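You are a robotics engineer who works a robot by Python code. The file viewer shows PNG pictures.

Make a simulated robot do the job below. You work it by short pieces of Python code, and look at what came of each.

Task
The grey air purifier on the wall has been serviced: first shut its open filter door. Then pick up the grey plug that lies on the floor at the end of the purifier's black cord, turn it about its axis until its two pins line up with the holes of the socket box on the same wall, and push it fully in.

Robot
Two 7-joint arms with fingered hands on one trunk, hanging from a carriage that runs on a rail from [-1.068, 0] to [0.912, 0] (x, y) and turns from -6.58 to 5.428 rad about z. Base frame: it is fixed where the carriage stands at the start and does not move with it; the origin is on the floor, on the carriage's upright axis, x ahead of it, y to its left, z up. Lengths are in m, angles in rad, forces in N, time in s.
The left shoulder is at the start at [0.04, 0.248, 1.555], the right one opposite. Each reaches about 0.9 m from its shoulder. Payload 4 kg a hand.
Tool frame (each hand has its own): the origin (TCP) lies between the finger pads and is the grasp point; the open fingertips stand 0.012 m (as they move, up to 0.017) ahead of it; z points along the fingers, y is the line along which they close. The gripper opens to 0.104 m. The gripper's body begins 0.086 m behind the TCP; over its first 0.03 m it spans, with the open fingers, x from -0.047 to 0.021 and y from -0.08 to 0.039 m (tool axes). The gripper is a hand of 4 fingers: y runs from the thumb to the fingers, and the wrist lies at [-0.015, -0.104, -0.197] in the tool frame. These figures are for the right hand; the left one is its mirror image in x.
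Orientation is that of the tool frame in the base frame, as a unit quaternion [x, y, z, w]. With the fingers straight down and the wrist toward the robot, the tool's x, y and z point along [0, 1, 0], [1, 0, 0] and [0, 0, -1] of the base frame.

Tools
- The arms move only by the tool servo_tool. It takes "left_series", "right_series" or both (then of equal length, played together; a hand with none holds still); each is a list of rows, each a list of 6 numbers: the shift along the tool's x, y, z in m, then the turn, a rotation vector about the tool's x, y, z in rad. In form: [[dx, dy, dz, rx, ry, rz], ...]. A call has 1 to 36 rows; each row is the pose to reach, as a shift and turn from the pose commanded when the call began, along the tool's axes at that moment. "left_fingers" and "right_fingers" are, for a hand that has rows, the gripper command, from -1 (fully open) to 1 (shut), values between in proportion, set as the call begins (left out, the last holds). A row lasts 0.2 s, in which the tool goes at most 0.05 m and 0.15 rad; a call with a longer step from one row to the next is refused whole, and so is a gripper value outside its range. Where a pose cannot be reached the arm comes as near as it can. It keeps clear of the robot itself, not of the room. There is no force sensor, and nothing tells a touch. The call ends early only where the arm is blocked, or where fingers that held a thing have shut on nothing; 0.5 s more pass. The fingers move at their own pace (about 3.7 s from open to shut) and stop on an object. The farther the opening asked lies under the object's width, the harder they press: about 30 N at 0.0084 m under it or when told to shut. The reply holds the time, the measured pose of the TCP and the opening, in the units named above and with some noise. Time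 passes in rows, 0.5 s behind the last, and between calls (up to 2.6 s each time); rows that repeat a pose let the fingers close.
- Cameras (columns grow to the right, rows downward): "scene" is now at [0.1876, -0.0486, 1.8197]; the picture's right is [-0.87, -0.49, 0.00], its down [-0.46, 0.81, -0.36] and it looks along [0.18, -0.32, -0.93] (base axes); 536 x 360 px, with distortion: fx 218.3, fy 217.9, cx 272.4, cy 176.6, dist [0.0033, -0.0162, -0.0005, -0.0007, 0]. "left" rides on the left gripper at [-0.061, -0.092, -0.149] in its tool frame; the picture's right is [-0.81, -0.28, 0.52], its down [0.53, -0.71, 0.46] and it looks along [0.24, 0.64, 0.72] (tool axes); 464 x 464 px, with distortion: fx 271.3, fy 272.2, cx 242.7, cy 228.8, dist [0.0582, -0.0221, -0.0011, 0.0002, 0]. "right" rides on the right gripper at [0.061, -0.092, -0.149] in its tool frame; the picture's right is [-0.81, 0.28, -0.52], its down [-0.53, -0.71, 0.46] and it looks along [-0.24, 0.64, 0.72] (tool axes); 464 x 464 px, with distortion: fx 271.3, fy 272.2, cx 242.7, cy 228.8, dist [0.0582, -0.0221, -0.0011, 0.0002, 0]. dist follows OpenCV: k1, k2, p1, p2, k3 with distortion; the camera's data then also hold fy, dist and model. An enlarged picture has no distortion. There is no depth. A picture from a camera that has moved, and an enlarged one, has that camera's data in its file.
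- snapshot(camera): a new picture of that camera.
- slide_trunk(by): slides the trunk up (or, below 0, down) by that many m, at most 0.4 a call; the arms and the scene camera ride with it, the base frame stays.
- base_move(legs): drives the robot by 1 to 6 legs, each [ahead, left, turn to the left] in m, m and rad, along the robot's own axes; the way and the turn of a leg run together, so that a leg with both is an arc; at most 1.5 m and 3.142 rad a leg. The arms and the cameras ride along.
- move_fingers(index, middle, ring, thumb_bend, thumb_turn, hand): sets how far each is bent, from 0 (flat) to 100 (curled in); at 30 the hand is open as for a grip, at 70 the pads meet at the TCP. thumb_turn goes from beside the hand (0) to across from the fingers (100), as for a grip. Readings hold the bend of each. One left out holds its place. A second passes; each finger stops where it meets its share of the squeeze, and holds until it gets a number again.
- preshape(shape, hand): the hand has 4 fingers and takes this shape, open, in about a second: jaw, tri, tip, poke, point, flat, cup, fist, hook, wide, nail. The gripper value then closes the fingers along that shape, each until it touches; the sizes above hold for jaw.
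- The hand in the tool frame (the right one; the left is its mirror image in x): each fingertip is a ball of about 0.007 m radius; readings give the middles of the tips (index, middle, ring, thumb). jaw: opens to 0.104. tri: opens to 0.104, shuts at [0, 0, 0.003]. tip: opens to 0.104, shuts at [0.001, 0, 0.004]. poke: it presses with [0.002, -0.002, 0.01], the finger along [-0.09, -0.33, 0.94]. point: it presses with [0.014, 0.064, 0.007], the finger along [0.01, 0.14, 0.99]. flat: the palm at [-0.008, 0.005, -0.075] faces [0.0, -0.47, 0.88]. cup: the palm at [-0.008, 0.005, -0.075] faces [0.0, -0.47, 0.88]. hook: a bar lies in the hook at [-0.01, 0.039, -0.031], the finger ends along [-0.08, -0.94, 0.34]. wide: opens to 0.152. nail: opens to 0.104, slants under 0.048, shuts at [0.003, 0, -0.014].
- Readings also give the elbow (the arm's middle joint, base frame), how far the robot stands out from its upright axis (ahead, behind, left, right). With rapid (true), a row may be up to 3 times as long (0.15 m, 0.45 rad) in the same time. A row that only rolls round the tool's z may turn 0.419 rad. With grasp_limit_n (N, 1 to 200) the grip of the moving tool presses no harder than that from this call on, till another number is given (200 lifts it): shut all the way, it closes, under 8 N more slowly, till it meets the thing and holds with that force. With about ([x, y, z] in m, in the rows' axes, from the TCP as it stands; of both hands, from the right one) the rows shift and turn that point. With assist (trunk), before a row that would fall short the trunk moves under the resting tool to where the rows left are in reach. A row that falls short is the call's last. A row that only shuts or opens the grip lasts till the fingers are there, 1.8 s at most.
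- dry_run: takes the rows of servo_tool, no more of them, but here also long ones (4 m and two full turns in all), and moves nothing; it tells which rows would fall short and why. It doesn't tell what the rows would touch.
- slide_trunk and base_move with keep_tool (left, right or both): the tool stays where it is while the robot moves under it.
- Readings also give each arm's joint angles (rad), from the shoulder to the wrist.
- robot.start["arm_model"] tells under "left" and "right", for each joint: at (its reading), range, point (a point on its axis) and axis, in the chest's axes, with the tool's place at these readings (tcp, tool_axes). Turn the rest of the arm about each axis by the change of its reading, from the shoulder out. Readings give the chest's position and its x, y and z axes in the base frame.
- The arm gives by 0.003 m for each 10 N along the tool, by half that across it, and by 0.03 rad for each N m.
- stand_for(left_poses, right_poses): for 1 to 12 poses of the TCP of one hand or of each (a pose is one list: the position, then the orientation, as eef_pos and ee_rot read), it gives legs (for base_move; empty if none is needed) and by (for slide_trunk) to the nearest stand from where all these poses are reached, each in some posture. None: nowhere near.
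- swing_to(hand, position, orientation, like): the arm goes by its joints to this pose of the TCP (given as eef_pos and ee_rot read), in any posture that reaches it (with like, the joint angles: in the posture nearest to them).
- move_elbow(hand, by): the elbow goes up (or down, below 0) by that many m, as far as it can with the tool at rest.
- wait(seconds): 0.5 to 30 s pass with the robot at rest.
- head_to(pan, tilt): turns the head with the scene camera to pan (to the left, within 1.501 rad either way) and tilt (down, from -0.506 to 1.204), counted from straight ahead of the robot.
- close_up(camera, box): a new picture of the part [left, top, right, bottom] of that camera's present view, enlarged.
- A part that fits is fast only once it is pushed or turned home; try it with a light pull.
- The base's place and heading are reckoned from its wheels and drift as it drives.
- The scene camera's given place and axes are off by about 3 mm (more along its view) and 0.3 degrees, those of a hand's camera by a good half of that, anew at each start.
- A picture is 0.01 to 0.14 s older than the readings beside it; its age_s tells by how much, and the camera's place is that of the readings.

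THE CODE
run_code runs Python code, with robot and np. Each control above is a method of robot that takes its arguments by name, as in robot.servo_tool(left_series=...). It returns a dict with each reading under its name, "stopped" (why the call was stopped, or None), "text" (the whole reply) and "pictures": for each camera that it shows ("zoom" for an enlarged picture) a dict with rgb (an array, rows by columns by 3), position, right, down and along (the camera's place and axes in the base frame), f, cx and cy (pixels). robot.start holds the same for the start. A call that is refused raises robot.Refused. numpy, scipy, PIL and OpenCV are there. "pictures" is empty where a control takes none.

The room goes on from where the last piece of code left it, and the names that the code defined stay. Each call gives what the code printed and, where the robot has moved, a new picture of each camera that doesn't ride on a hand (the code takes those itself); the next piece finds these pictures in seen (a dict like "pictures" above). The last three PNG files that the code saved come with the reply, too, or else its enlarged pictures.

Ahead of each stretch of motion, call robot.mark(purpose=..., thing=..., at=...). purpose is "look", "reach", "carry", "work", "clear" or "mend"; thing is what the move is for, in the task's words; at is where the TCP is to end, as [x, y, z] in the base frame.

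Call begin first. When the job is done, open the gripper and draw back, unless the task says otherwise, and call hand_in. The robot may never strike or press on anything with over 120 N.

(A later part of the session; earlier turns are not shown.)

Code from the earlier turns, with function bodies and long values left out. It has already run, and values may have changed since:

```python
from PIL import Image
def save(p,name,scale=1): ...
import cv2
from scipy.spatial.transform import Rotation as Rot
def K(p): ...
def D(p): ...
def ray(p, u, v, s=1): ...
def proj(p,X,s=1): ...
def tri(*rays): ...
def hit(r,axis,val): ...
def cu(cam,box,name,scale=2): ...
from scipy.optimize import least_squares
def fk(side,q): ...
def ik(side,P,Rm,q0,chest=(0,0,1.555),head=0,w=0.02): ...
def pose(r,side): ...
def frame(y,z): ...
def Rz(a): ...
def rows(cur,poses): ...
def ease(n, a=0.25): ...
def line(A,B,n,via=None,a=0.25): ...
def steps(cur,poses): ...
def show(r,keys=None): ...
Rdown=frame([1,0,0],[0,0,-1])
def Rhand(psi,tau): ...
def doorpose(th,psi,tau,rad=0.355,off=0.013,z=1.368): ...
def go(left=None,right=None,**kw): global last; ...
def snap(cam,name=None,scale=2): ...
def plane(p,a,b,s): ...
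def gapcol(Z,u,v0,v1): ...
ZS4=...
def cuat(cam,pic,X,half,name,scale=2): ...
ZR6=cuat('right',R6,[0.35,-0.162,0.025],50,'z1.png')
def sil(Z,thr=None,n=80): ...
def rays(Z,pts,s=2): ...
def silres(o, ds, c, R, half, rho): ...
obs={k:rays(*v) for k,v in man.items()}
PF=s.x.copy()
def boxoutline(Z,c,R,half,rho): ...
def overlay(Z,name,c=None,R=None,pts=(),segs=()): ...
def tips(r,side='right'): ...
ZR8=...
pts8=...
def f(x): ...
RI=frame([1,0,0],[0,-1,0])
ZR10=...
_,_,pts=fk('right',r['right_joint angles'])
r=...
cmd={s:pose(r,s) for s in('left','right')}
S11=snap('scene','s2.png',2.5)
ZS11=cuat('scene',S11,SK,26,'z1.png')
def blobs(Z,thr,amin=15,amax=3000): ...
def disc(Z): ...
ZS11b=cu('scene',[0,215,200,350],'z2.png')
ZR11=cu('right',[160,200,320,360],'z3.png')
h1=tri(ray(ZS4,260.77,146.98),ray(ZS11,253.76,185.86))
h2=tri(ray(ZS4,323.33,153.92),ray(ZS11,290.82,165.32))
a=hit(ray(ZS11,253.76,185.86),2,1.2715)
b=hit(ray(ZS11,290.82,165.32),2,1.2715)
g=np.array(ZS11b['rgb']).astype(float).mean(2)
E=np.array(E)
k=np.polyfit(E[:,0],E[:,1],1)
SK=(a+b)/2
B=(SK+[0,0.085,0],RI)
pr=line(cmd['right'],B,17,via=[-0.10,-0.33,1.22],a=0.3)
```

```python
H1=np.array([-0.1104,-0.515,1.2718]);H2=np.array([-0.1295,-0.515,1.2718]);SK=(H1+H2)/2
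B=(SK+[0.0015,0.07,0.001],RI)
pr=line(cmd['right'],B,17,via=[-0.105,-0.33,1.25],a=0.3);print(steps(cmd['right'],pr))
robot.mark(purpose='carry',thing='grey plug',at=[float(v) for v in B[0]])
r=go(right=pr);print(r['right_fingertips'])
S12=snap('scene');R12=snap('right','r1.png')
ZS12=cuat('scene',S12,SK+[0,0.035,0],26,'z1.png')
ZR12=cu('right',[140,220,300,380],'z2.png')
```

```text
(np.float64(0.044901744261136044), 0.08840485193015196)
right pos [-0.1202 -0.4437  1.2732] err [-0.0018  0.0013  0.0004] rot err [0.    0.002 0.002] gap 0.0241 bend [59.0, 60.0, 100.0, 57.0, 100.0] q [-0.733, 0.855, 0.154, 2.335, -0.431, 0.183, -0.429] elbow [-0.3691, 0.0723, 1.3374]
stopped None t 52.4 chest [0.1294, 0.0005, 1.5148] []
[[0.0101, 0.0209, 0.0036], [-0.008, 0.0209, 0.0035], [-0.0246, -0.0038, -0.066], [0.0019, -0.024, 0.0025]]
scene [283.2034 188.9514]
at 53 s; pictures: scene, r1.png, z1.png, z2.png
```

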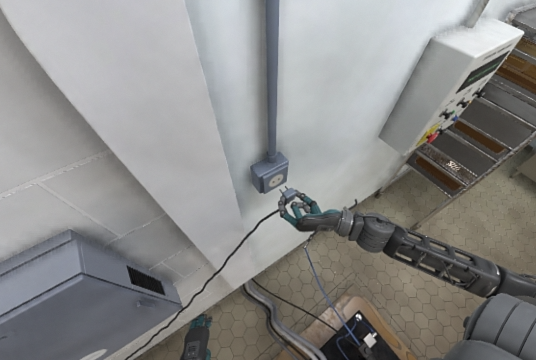

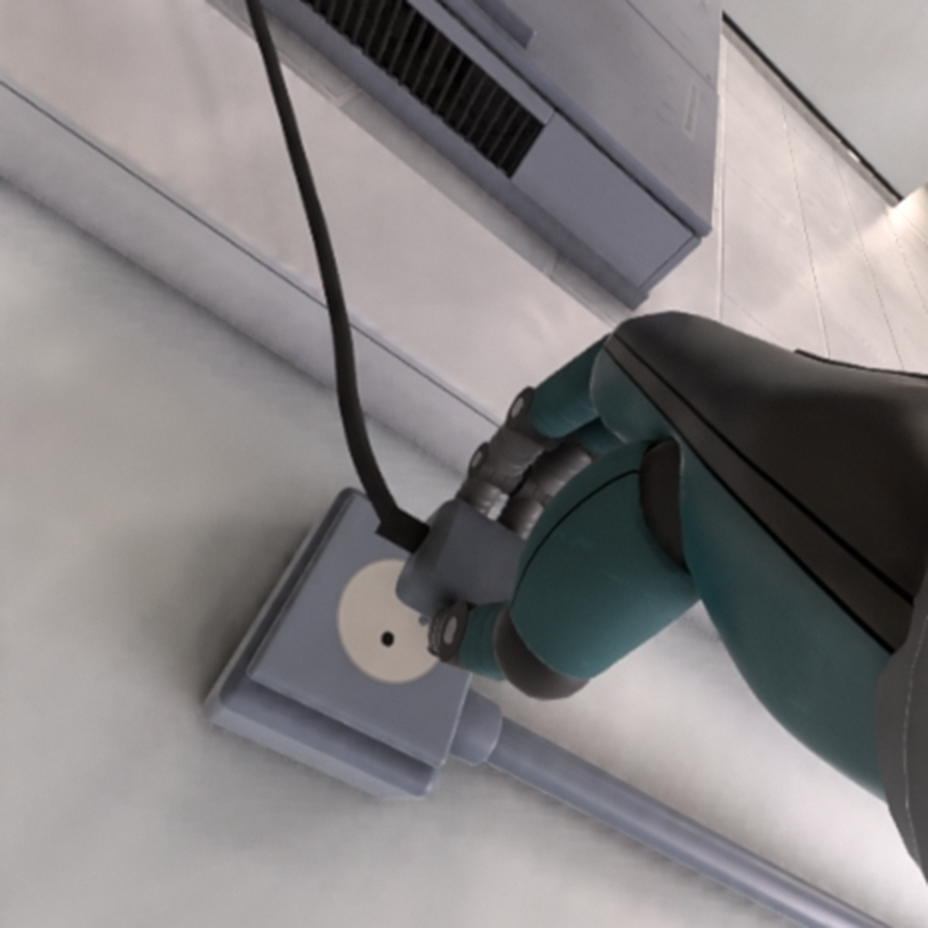

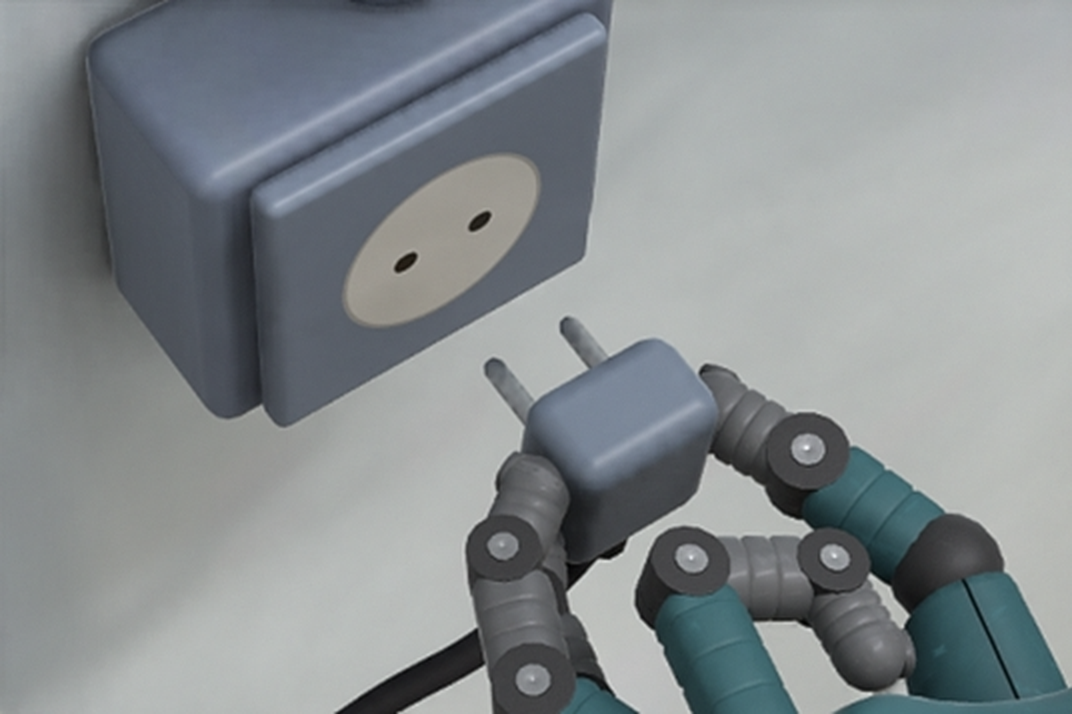

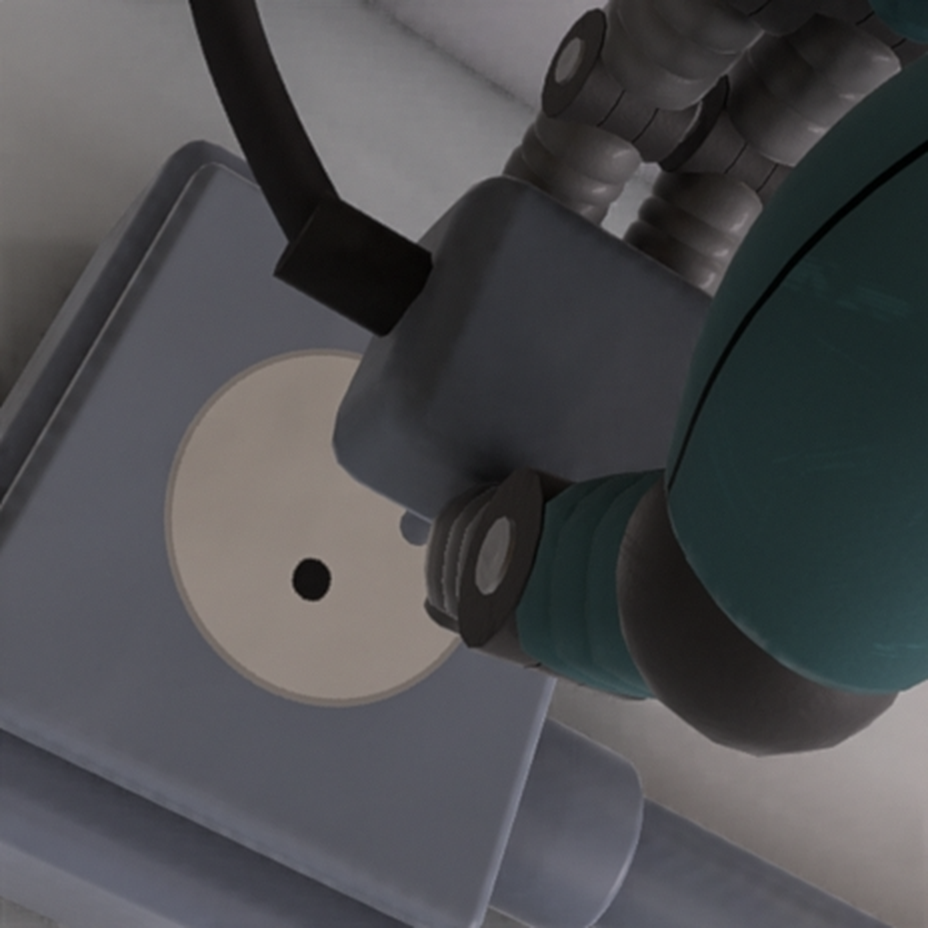

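```python
ZS13=cuat('scene',S12,SK+[0,0.037,0],19,'z1.png')
ZR13=cu('right',[172,270,242,340],'z2.png')
print(blobs(ZS13,70,30,400),blobs(ZR13,70,300,3000))
print(ZR13['position']-ZR12['position'],ZS13['position']-ZS12['position'])
im=np.array(ZR12['rgb']).astype(float);Image.fromarray(np.clip((im-15)*2.2,0,255).astype(np.uint8)).resize((928,928),Image.LANCZOS).save('z3.png')
```

```text
scene [283.6125 189.4462]
[(array([175.9268,   4.    ]), np.int32(41)), (array([149.6905,  18.0238]), np.int32(42)), (array([113.871 ,  37.1452]), np.int32(62)), (array([223.8018,  85.8649]), np.int32(111)), (array([173.1391, 113.9913]), np.int32(115)), (array([236.8537, 267.3415]), np.int32(41)), (array([465.4118, 317.1863]), np.int32(102))] [(array([144.8381, 326.4098]), np.int32(1686))]
[0. 0. 0.] [0. 0. 0.]
at 53 s; pictures: z1.png, z2.png, z3.png
```

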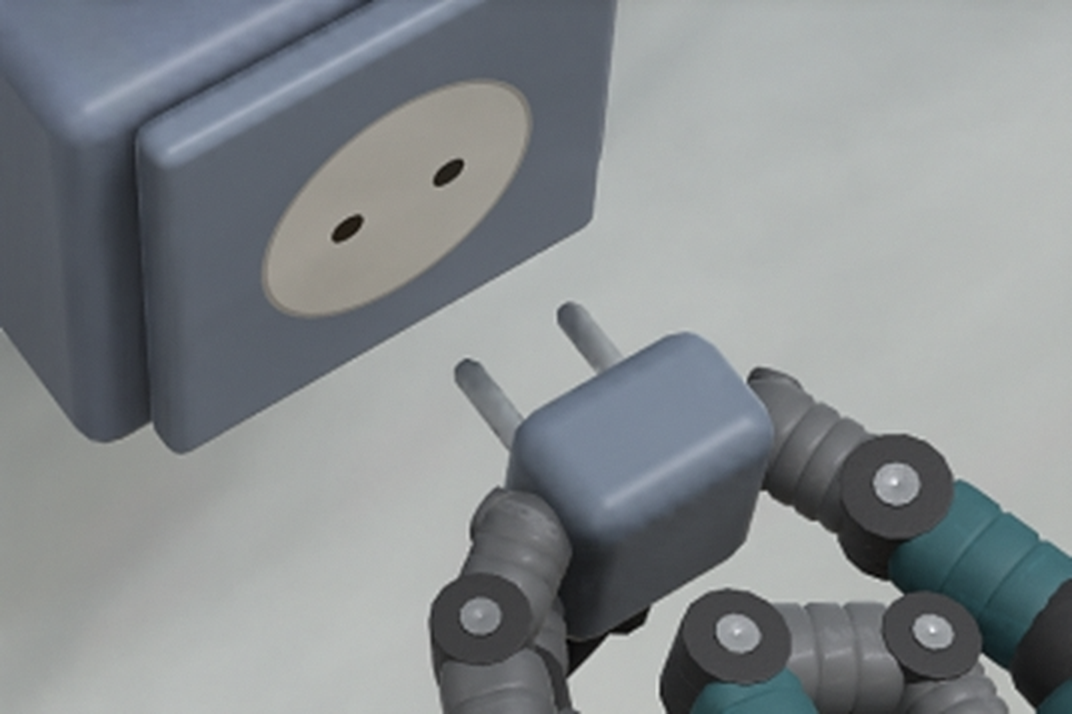

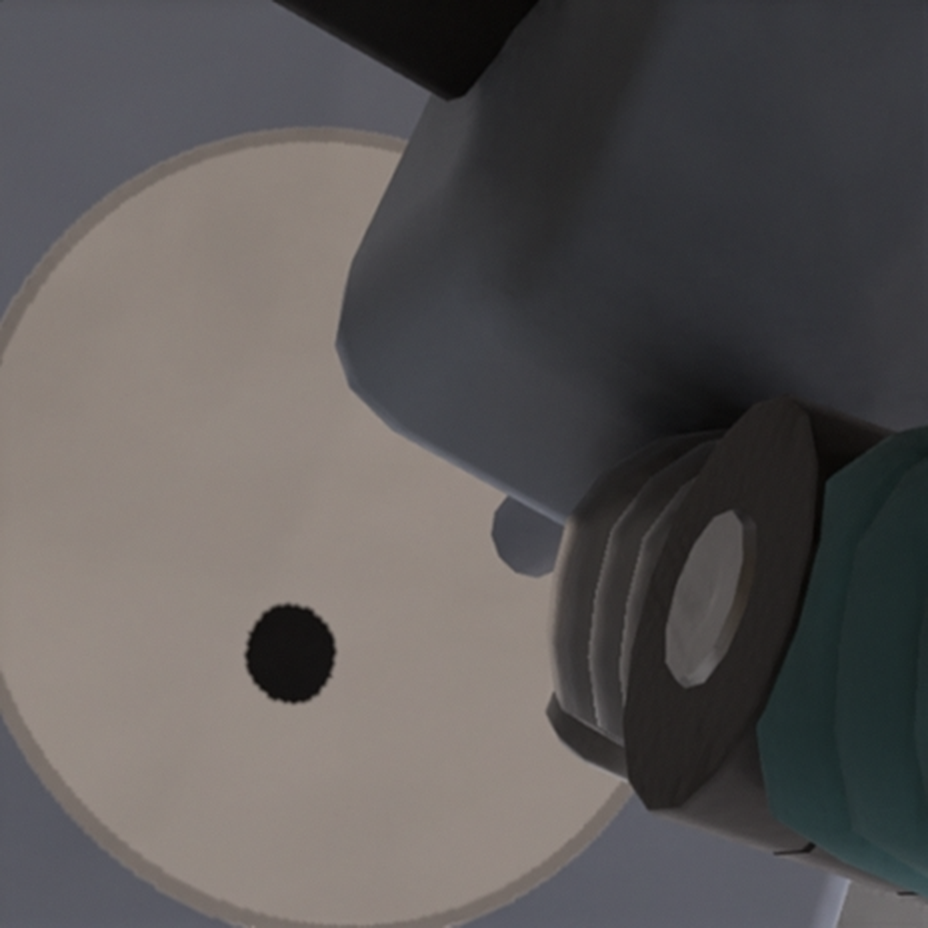

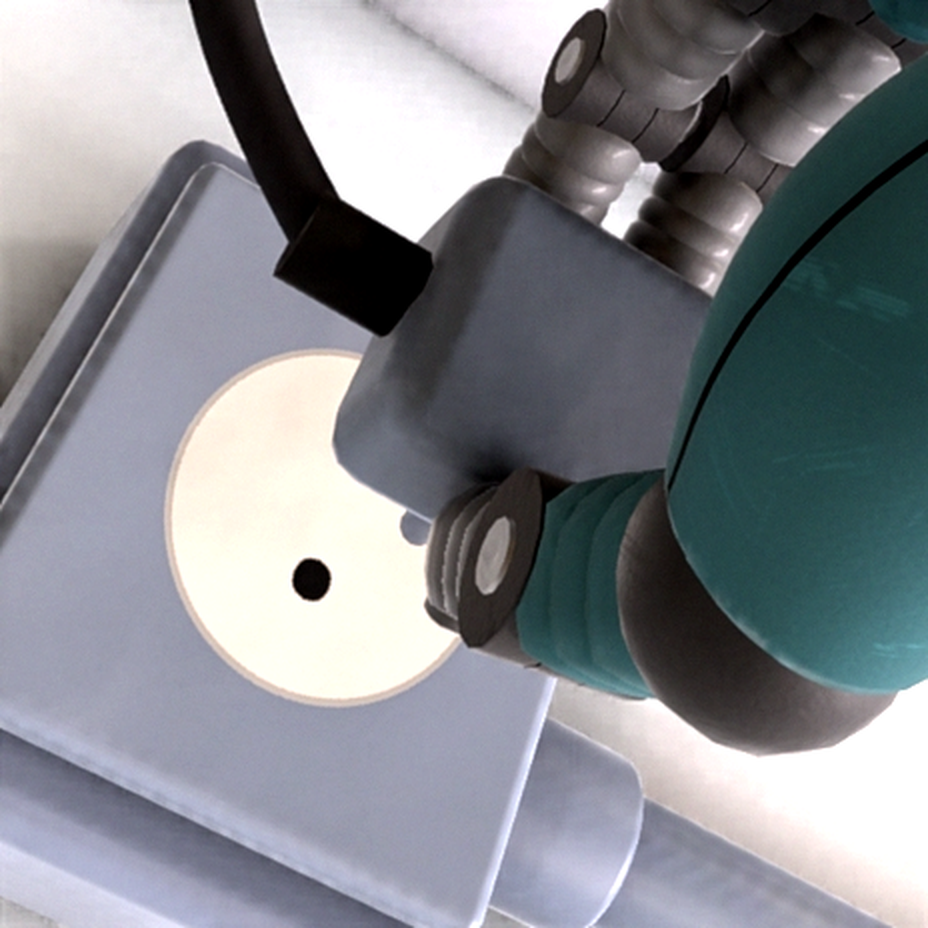

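```python
h2,e=tri(ray(ZS13,223.80,85.86),ray(ZR13,144.84,326.41));print('hole2',h2,e)
p2,e=tri(ray(ZS13,571.5,316.5,2),ray(ZR13,535,533,2));print('pin2',p2,e,'pin-hole',p2-h2)
P,R=pose(r,'right');print('pin2 in tool',R.T@(p2-P))
def offs(Z,uv,X,s=1):
    o,d=ray(Z,*uv,s);return (X-o)-d*((X-o)@d)
oS=offs(ZS13,(223.80,85.86),h2);oR=offs(ZR13,(144.84,326.41),h2)
sS=[(524,420),(545,403),(580,383),(640,350),(668,336),(688,332),(705,340),(725,361),(742,381),(765,409),(773,430),(757,502),(750,530),(735,555),(700,576),(660,598),(620,621),(590,637),(508,470),(513,442)]
sR=[(420,240),(445,214),(470,189),(500,176),(530,184),(580,214),(615,236),(660,263),(700,289),(368,345),(352,380),(337,414),(333,440),(339,460),(360,479),(400,502),(425,517)]
oS0,dS=rays(ZS13,sS);oR0,dR=rays(ZR12,sR)
def rd(o,d,X): return np.cross(X-o,d)
def lined(o,d,A,u): n=np.cross(d,u);return (A-o)@n/np.linalg.norm(n)
# plug frame = tool-like: x cord, y pin line, z pins
def model(x): return x[:3],RI@Rot.from_rotvec(x[3:6]).as_matrix(),x[6:9],x[9],x[10]
def f(x):
    c,Rr,hf,rho,Lp=model(x);out=[silres(oS0+oS,dS,c,Rr,hf,rho)/0.0003,silres(oR0+oR,dR,c,Rr,hf,rho)/0.0002]
    t1=c+Rr@[x[11],0.0095,Lp];t2=c+Rr@[x[11],-0.0095,Lp]
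    for Z,of,uv,t in((ZS13,oS,(571.5,316.5),t2),(ZS13,oS,(469,373),t1),(ZR13,oR,(535,533),t2)):
        o,d=ray(Z,*uv,2);out.append(rd(o+of,d,t)/0.00015)
    for uv,t in(((608,362),t2),((513,429),t1)):
        o,d=ray(ZS13,*uv,2);out.append([lined(o+oS,d,t,Rr[:,2])/0.0002])
    # floor views share the plug's sizes
    cf=x[12:15];Rf=Rz(x[15])@Rot.from_rotvec([x[16],x[17],0]).as_matrix()@Rdown
    for i,(k,(o,ds)) in enumerate(obs.items()):
        dv=x[18+3*i:21+3*i];L=np.linalg.norm(o-cf)
        out+=[silres(o+dv,ds,cf,Rf,hf,rho)/0.0002,dv/(0.001+0.003*L)]
        if k in('R6','R8'):
            _,d=ray(ZR6,415,653,2) if k=='R6' else ray(ZR8,287,616,2)
            out.append(rd(o+dv,d,cf+Rf@[x[11],-0.0095,Lp])/0.0003)
    out.append([x[11]/0.0005])
    return np.concatenate(out)
obs['R8']=rays(ZR8,pts8)
x0=np.r_[P+R@[0,0,0.004],0,0,0,0.02,0.018,0.012,0.0056,0.03,0,PF[:4],0,0,np.zeros(3*len(obs))]
s=least_squares(f,x0,x_scale=0.01);c,Rr,hf,rho,Lp=model(s.x);sd=np.sqrt(np.diag(np.linalg.inv(s.jac.T@s.jac)))
print('rms',np.sqrt((s.fun**2).mean()),'tilt (tool axes, deg)',np.degrees(s.x[3:6]),'+-',np.degrees(sd[3:6]),'half',hf,rho,Lp,s.x[11],'floor',s.x[12:18])
tipmid=c+Rr@[s.x[11],0,Lp];holemid=h2+[0.00955,0,0]
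print('centre in tool',R.T@(c-P),'tip mid - hole mid',tipmid-holemid)
HALF=hf.copy();RHO=rho
overlay(ZS13,'z1.png',c-oS,Rr,segs=[(c-oS+Rr@[0,y,hf[2]],c-oS+Rr@[0,y,Lp]) for y in(0.0095,-0.0095)])
overlay(ZR12,'z2.png',c-oR,Rr,segs=[(c-oR+Rr@[0,y,hf[2]],c-oR+Rr@[0,y,Lp]) for y in(0.0095,-0.0095)])
```

```text
hole2 [-0.1289 -0.5142  1.2738] [0.00033065004464525525, 0.0003306500446453282]
pin2 [-0.1288 -0.4812  1.2748] [0.000348774575463547, 0.00034877457546343867] pin-hole [0.0001 0.0329 0.001 ]
pin2 in tool [-0.0016 -0.0086  0.0375]
rms 0.8507711720935919 tilt (tool axes, deg) [ 0.97   -3.7611  2.025 ] +- [0.2279 0.3949 0.3462] half [0.0198 0.018  0.012 ] 0.005613580829599162 0.028948946064418973 3.093126145775291e-05 floor [ 0.3426 -0.1645  0.0297  0.6594 -0.0135  0.0015]
centre in tool [-0.0001  0.0014  0.0087] tip mid - hole mid [0.0001 0.0329 0.0014]
at 53 s; pictures: z1.png, z2.png
```

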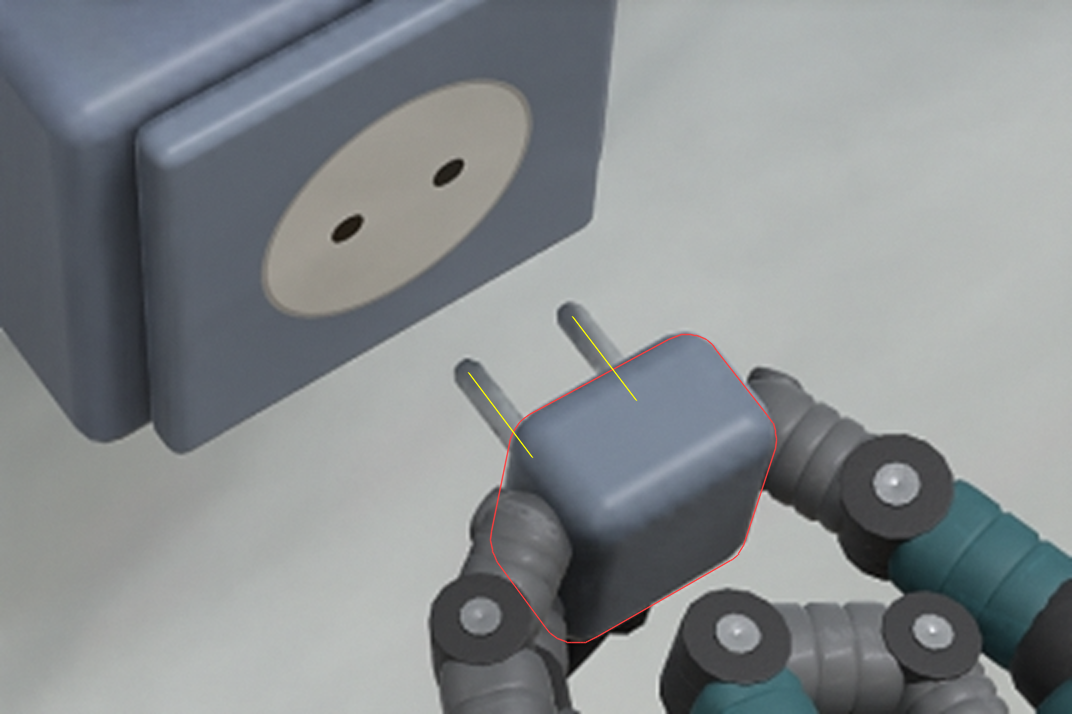

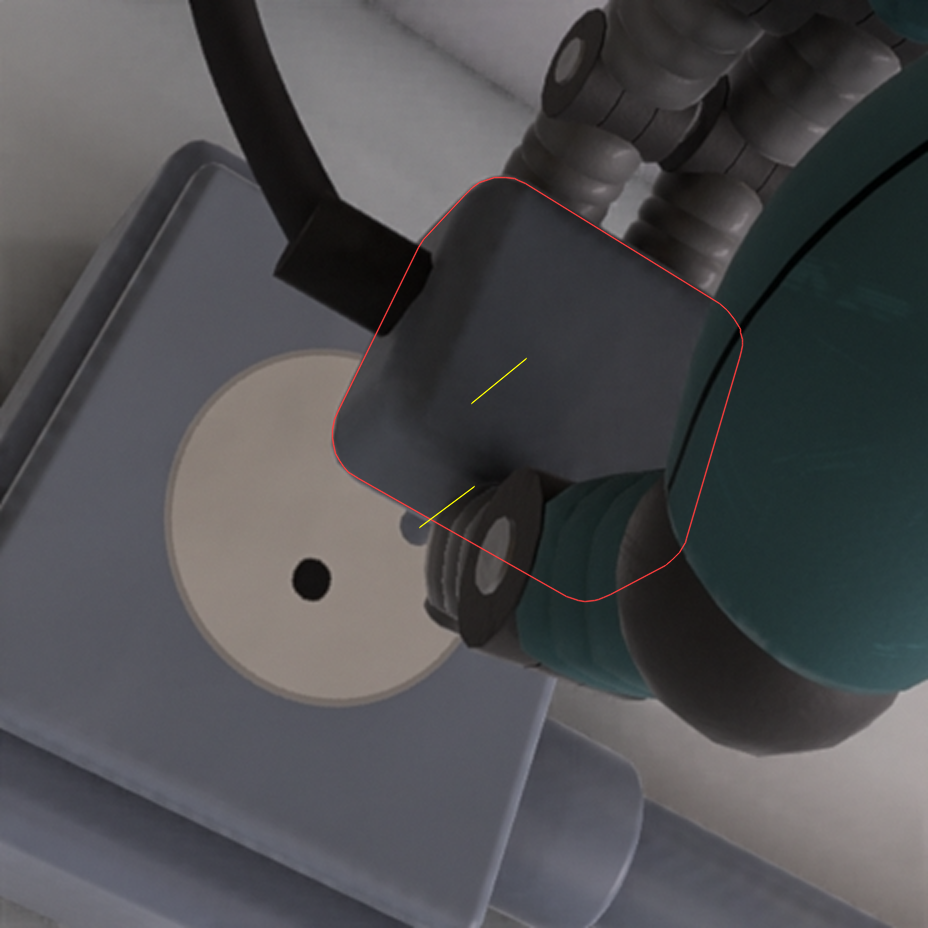

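```python
dRw=RI@Rr.T
Pc,Rc=cmd['right'];lever=tipmid-P
Pn=Pc+(holemid+[0,0.007,0]-tipmid)+lever-dRw@lever;Rn=dRw@Rc
pr=line(cmd['right'],(Pn,Rn),5,a=0.4)
robot.mark(purpose='carry',thing='grey plug to the holes of the socket box',at=[float(v) for v in Pn])
r=go(right=pr);print(r['right_fingertips'])
ZS14=cuat('scene',S12,SK+[0,0.02,0],16,'z1.png')
ZR14=cu('right',[172,270,242,340],'z2.png')
ZR14b=cu('right',[140,220,300,380],'z3.png')
print(blobs(ZS14,60,30,400),blobs(ZR14,45,100,3000))
```

```text
right pos [-0.1194 -0.4712  1.2745] err [-0.0002 -0.0003  0.0005] rot err [-0.0045 -0.0045  0.004 ] gap 0.0241 bend [59.0, 60.0, 100.0, 57.0, 100.0] q [-0.628, 1.018, 0.098, 2.302, -0.38, 0.099, -0.344] elbow [-0.3982, 0.0287, 1.3583]
stopped None t 53.9 chest [0.1294, 0.0004, 1.5148] []
[[0.0101, 0.0209, 0.0036], [-0.008, 0.0209, 0.0035], [-0.0246, -0.0038, -0.066], [0.0019, -0.024, 0.0025]]
scene [280.175  185.2896]
[(array([254.9932, 113.1622]), np.int32(148)), (array([195.019, 146.557]), np.int32(158)), (array([453.7101, 221.9565]), np.int32(69)), (array([237.7111, 308.8889]), np.int32(45)), (array([258.9895, 334.7921]), np.int32(380))] [(array([240.3847, 286.3338]), np.int32(1513)), (array([303.9215, 310.1937]), np.int32(191)), (array([287.5645, 365.1613]), np.int32(248))]
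at 54 s; pictures: scene, z1.png, z2.png, z3.png
```

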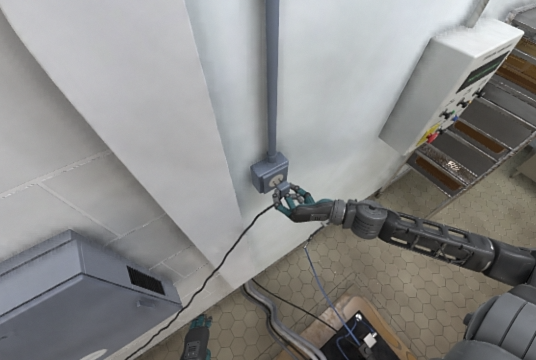

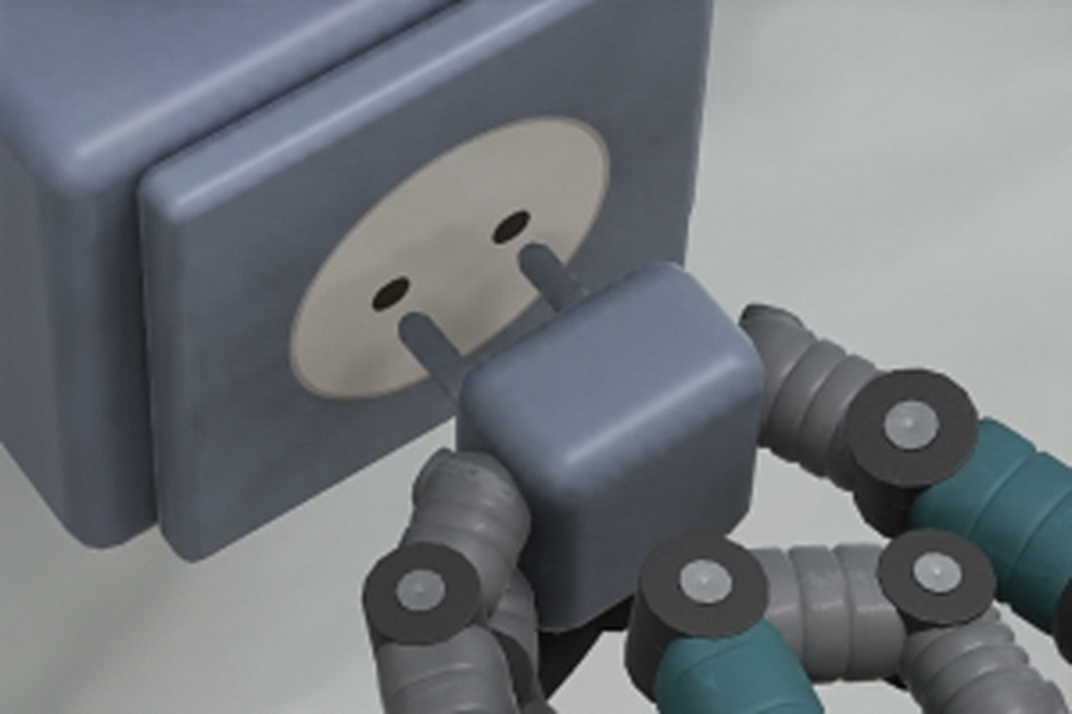

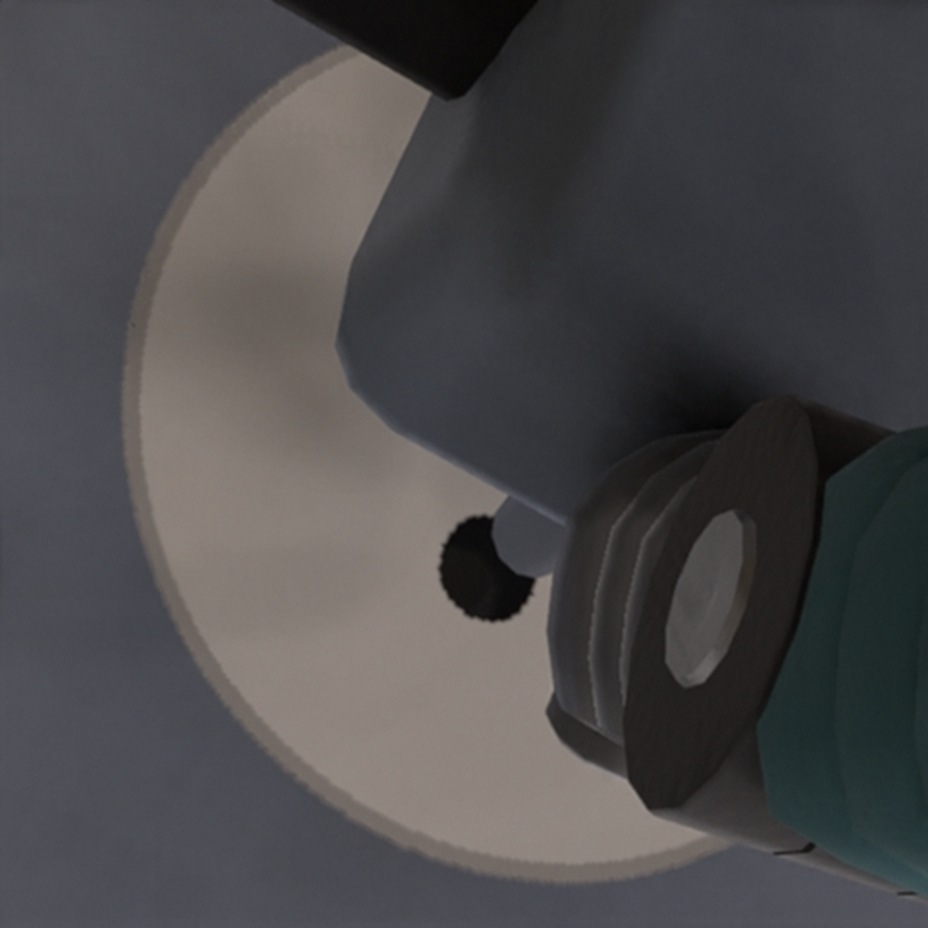

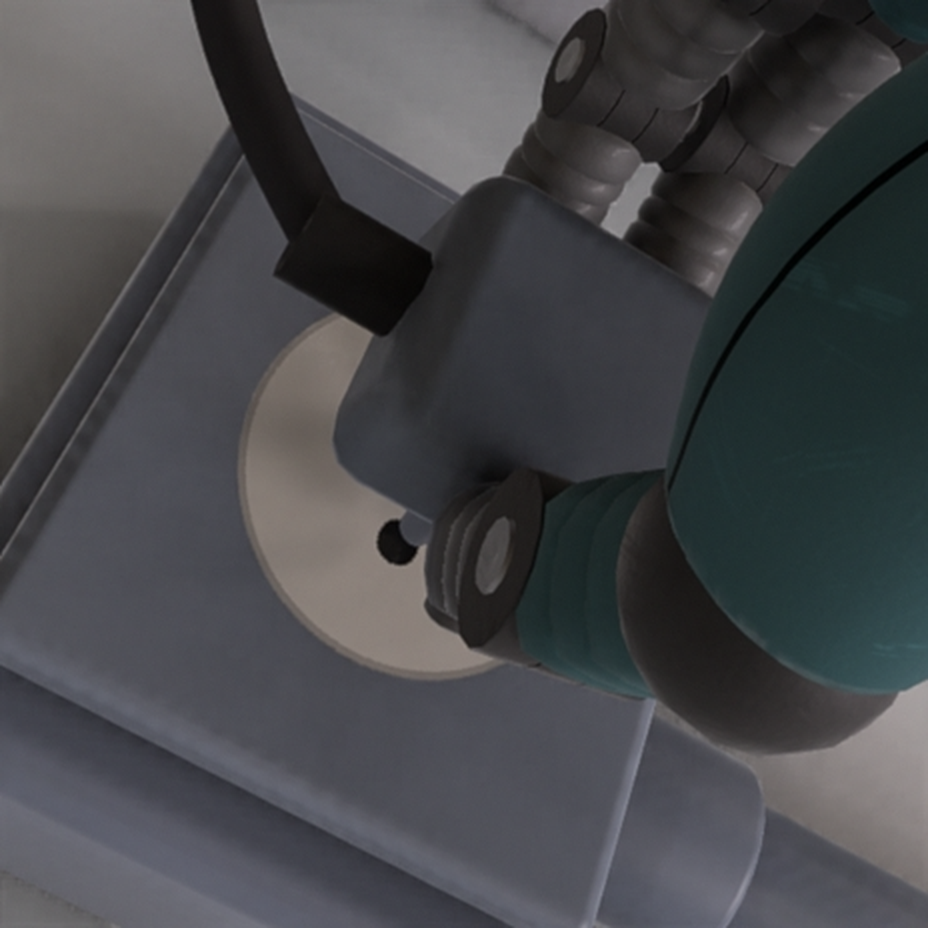

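```python
h2,e=tri(ray(ZS14,254.99,113.16),ray(ZR14,487.5,568,2));print('hole2',h2,e)
p2,e=tri(ray(ZS14,535,259,2),ray(ZR14,535,533,2));print('pin2',p2,e,'pin-hole',p2-h2)
oS=offs(ZS14,(254.99,113.16),h2)
p1=hit((ZS14['position']+oS,ray(ZS14,414,328,2)[1]),1,p2[1]);h1=hit((ZS14['position']+oS,ray(ZS14,195.02,146.56)[1]),1,h2[1]);print('pin1-hole1',p1-h1)
off=((p1-h1)+(p2-h2))/2;print(off)
if abs(off[0])<0.001 and abs(off[2])<0.001:
    Pc,Rc=cmd['right'];Pm0=pose(r,'right')[0]
    travel=off[1]+(Lp-HALF[2]);print('travel to seat',travel)
    Pseat=Pc+[-off[0],-travel,-off[2]]
    ds_=[0.003,0.006,0.009,0.012,0.015,0.018,0.021,0.024,travel+0.003,travel+0.005]
    pr=[(Pc+[-off[0],-d,-off[2]],Rc) for d in ds_]
    robot.mark(purpose='work',thing='grey plug into the socket box',at=[float(v) for v in Pseat])
    r=go(right=pr);print(r['right_fingertips'],'moved',pose(r,'right')[0]-Pm0)
    ZS15=cuat('scene',S12,SK+[0,0.02,0],16,'z1.png')
    ZR15=cu('right',[140,220,300,380],'z3.png')
```

```text
hole2 [-0.1294 -0.5139  1.2752] [0.0015708245070899171, 0.0015708245070900153]
pin2 [-0.129  -0.5078  1.2754] [0.0015466898935061993, 0.0015466898935063444] pin-hole [0.0004 0.0061 0.0002]
pin1-hole1 [ 0.0005  0.0061 -0.    ]
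[0.0004 0.0061 0.0001]
travel to seat 0.023086708428368564
right pos [-0.1208 -0.4898  1.2734] err [-0.0012  0.0091 -0.0005] rot err [ 0.0005 -0.0034  0.003 ] gap 0.025 bend [59.0, 61.0, 100.0, 56.0, 100.0] q [-0.497, 1.052, 0.002, 2.25, -0.363, 0.08, -0.321] elbow [-0.4023, 0.004, 1.3565]
stopped None t 56.2 chest [0.1284, 0.0015, 1.5152] []
[[0.0107, 0.0206, 0.0044], [-0.0078, 0.0201, 0.0034], [-0.0246, -0.0038, -0.066], [0.0019, -0.024, 0.0025]] moved [-0.0014 -0.0186 -0.0011]
scene [280.175  185.2896]
at 56 s; pictures: scene, z1.png, z3.png
```

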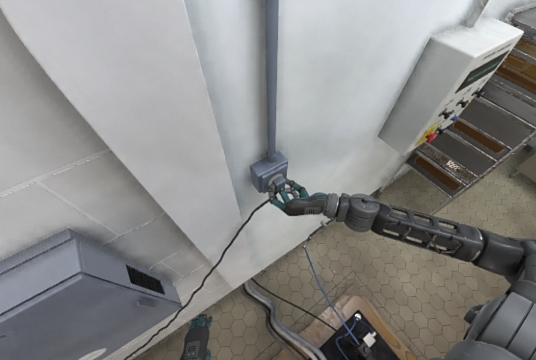

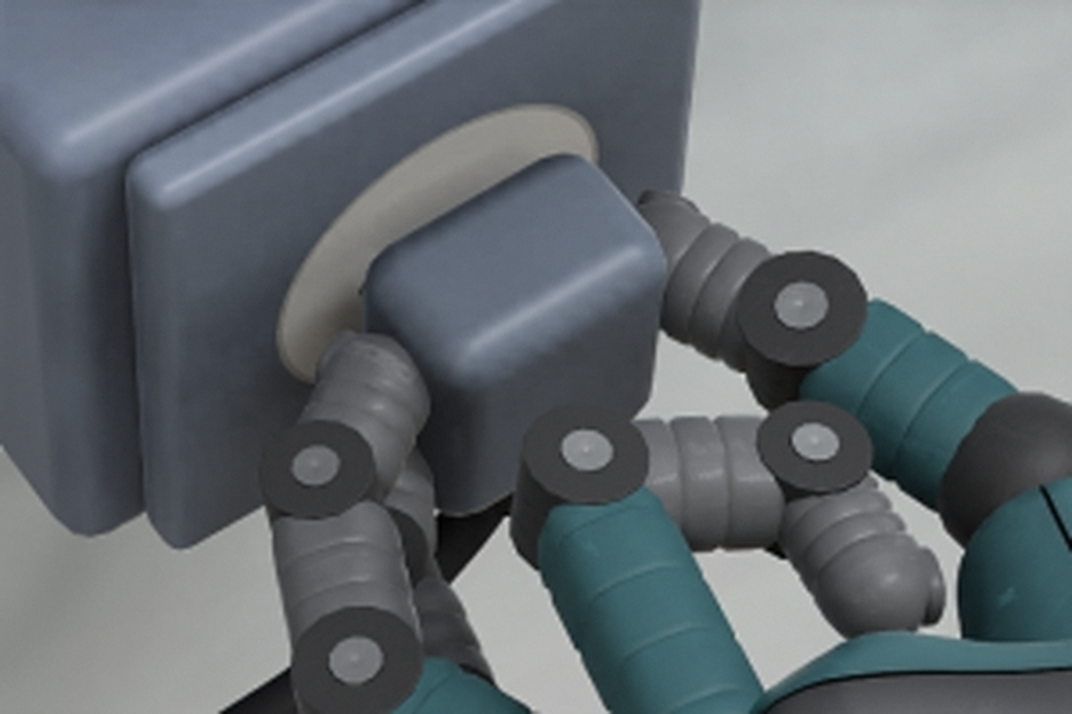

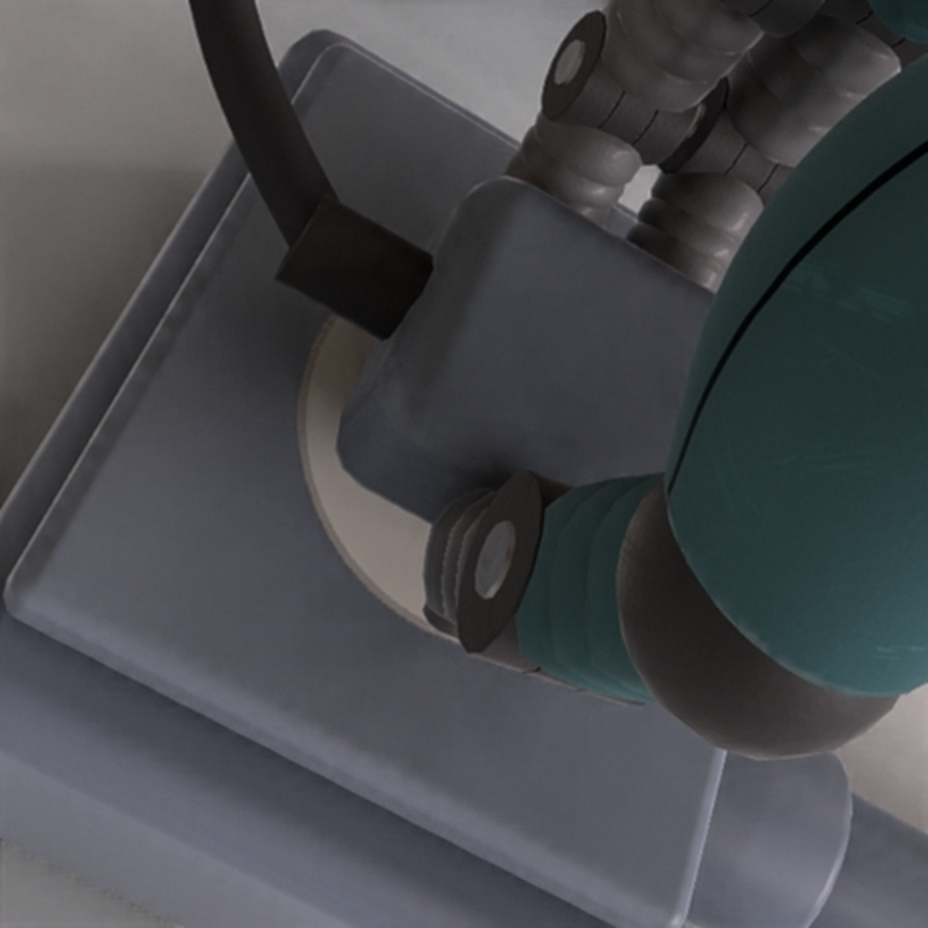

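```python
def shift(Za,Zb,box):
    a=np.array(Za['rgb']).astype(np.float32);b=np.array(Zb['rgb']).astype(np.float32);x0,y0,x1,y1=box
    m=cv2.matchTemplate(b,a[y0:y1,x0:x1],cv2.TM_CCOEFF_NORMED);_,mx,_,(u,v)=cv2.minMaxLoc(m)
    def sub(l,c,r_): return 0.5*(l-r_)/(l-2*c+r_)
    return np.array([u+sub(*m[v,u-1:u+2])-x0,v+sub(*m[v-1:v+2,u])-y0]),mx
def gapfit(Z,pts,name='z1.png'):
    sh,mx=shift(ZS14,Z,(20,30,160,150))
    of=offs(Z,(254.99+sh[0],113.16+sh[1]),h2);hm=h2+[0.00955,0,0];o,ds=rays(Z,pts)
    def f(x): return np.r_[silres(o+of,ds,hm+[x[1],HALF[2]+x[0],0],RI@Rot.from_rotvec(x[2:5]).as_matrix(),HALF,RHO)/0.0003,x[1]/0.0004,x[2:5]/0.01]
    s=least_squares(f,np.zeros(5),x_scale=0.01);print('shift',sh,mx,'gap',s.x[0],'side',s.x[1],'tilt',np.degrees(s.x[2:5]),'rms',np.sqrt((s.fun**2).mean()))
    overlay(Z,name,hm+[0,HALF[2],0]-of,RI);return s.x
gapfit(ZS14,[(470,355),(490,340),(530,318),(600,281),(635,265),(665,261),(685,267),(710,295),(735,325),(760,355),(757,440),(749,510),(735,532),(620,602),(580,623),(550,631),(458,395),(456,430)],'z2.png')
gapfit(ZS15,[(374,257),(392,243),(440,216),(500,182),(535,162),(560,154),(582,157),(610,185),(632,207),(662,248),(656,350),(650,400),(640,415),(500,497),(470,513),(445,513),(366,280),(366,320)])
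```

```text
shift [-0.0032  0.0017] 0.9999995827674866 gap 0.02248022672068718 side -0.00017124206011257567 tilt [0.2068 1.1543 0.3887] rms 1.1650252925912734
shift [-5.7113 -6.6156] 0.9936938881874084 gap 0.004671929836846319 side 0.0001492673644441695 tilt [-0.2837 -1.3337  0.1303] rms 1.0626776527574238
at 56 s; pictures: z2.png, z1.png
```

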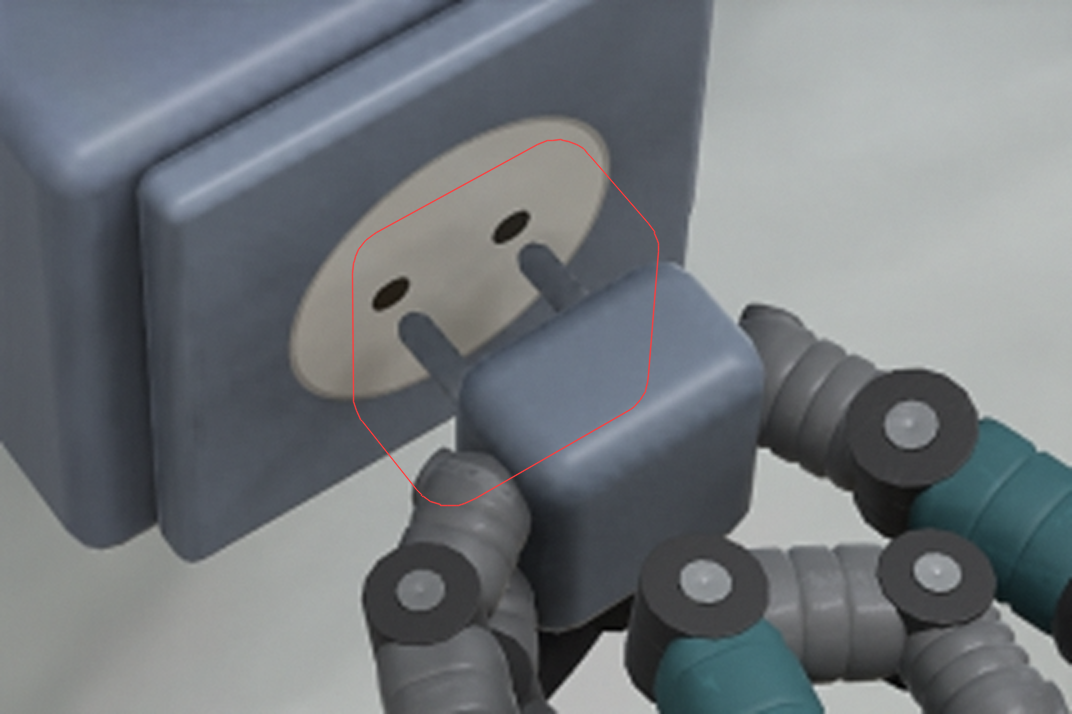

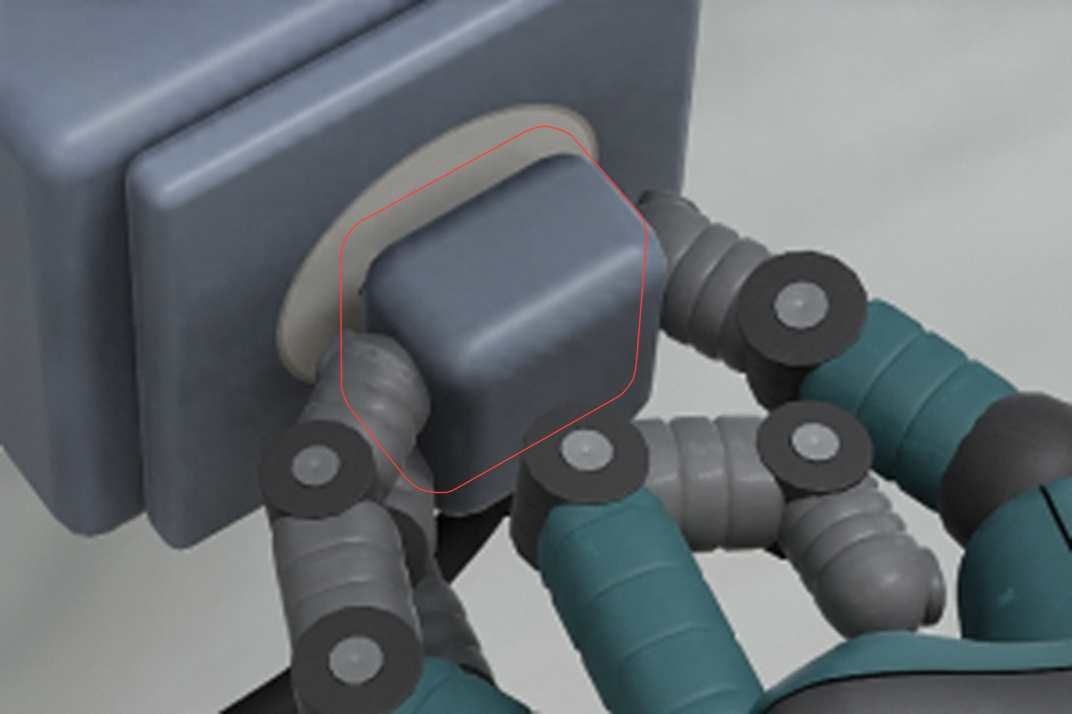

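```python
Pc,Rc=cmd['right']
pr=[(Pc+[0,-d,0.0005],Rc) for d in(0.0025,0.005,0.007,0.009)]
robot.mark(purpose='work',thing='grey plug into the socket box',at=[float(v) for v in Pseat])
r=go(right=pr);print(r['right_fingertips'],'moved',pose(r,'right')[0]-Pm0)
ZS16=cuat('scene',S12,SK+[0,0.02,0],16,'z1.png')
ZR16=cu('right',[140,220,300,380],'z3.png')
def seatview(Z,name):
    sh,mx=shift(ZS14,Z,(20,30,160,150));of=offs(Z,(254.99+sh[0],113.16+sh[1]),h2);print(sh,mx)
    overlay(Z,name,h2+[0.00955,HALF[2],0]-of,RI)
seatview(ZS16,'z2.png')
```

```text
right pos [-0.1193 -0.4938  1.2734] err [ 0.0003  0.0141 -0.001 ] rot err [ 0.0035 -0.0084  0.0037] gap 0.0253 bend [60.0, 61.0, 100.0, 56.0, 100.0] q [-0.463, 1.059, -0.023, 2.238, -0.358, 0.075, -0.314] elbow [-0.4012, 0.0005, 1.3566]
stopped None t 57.3 chest [0.1283, 0.002, 1.5152] []
[[0.0107, 0.0206, 0.0044], [-0.0078, 0.0201, 0.0034], [-0.0246, -0.0038, -0.066], [0.0019, -0.024, 0.0025]] moved [ 0.0001 -0.0226 -0.0011]
scene [280.175  185.2896]
[-7.4856 -9.0734] 0.989589512348175
at 57 s; pictures: scene, z1.png, z3.png, z2.png
```

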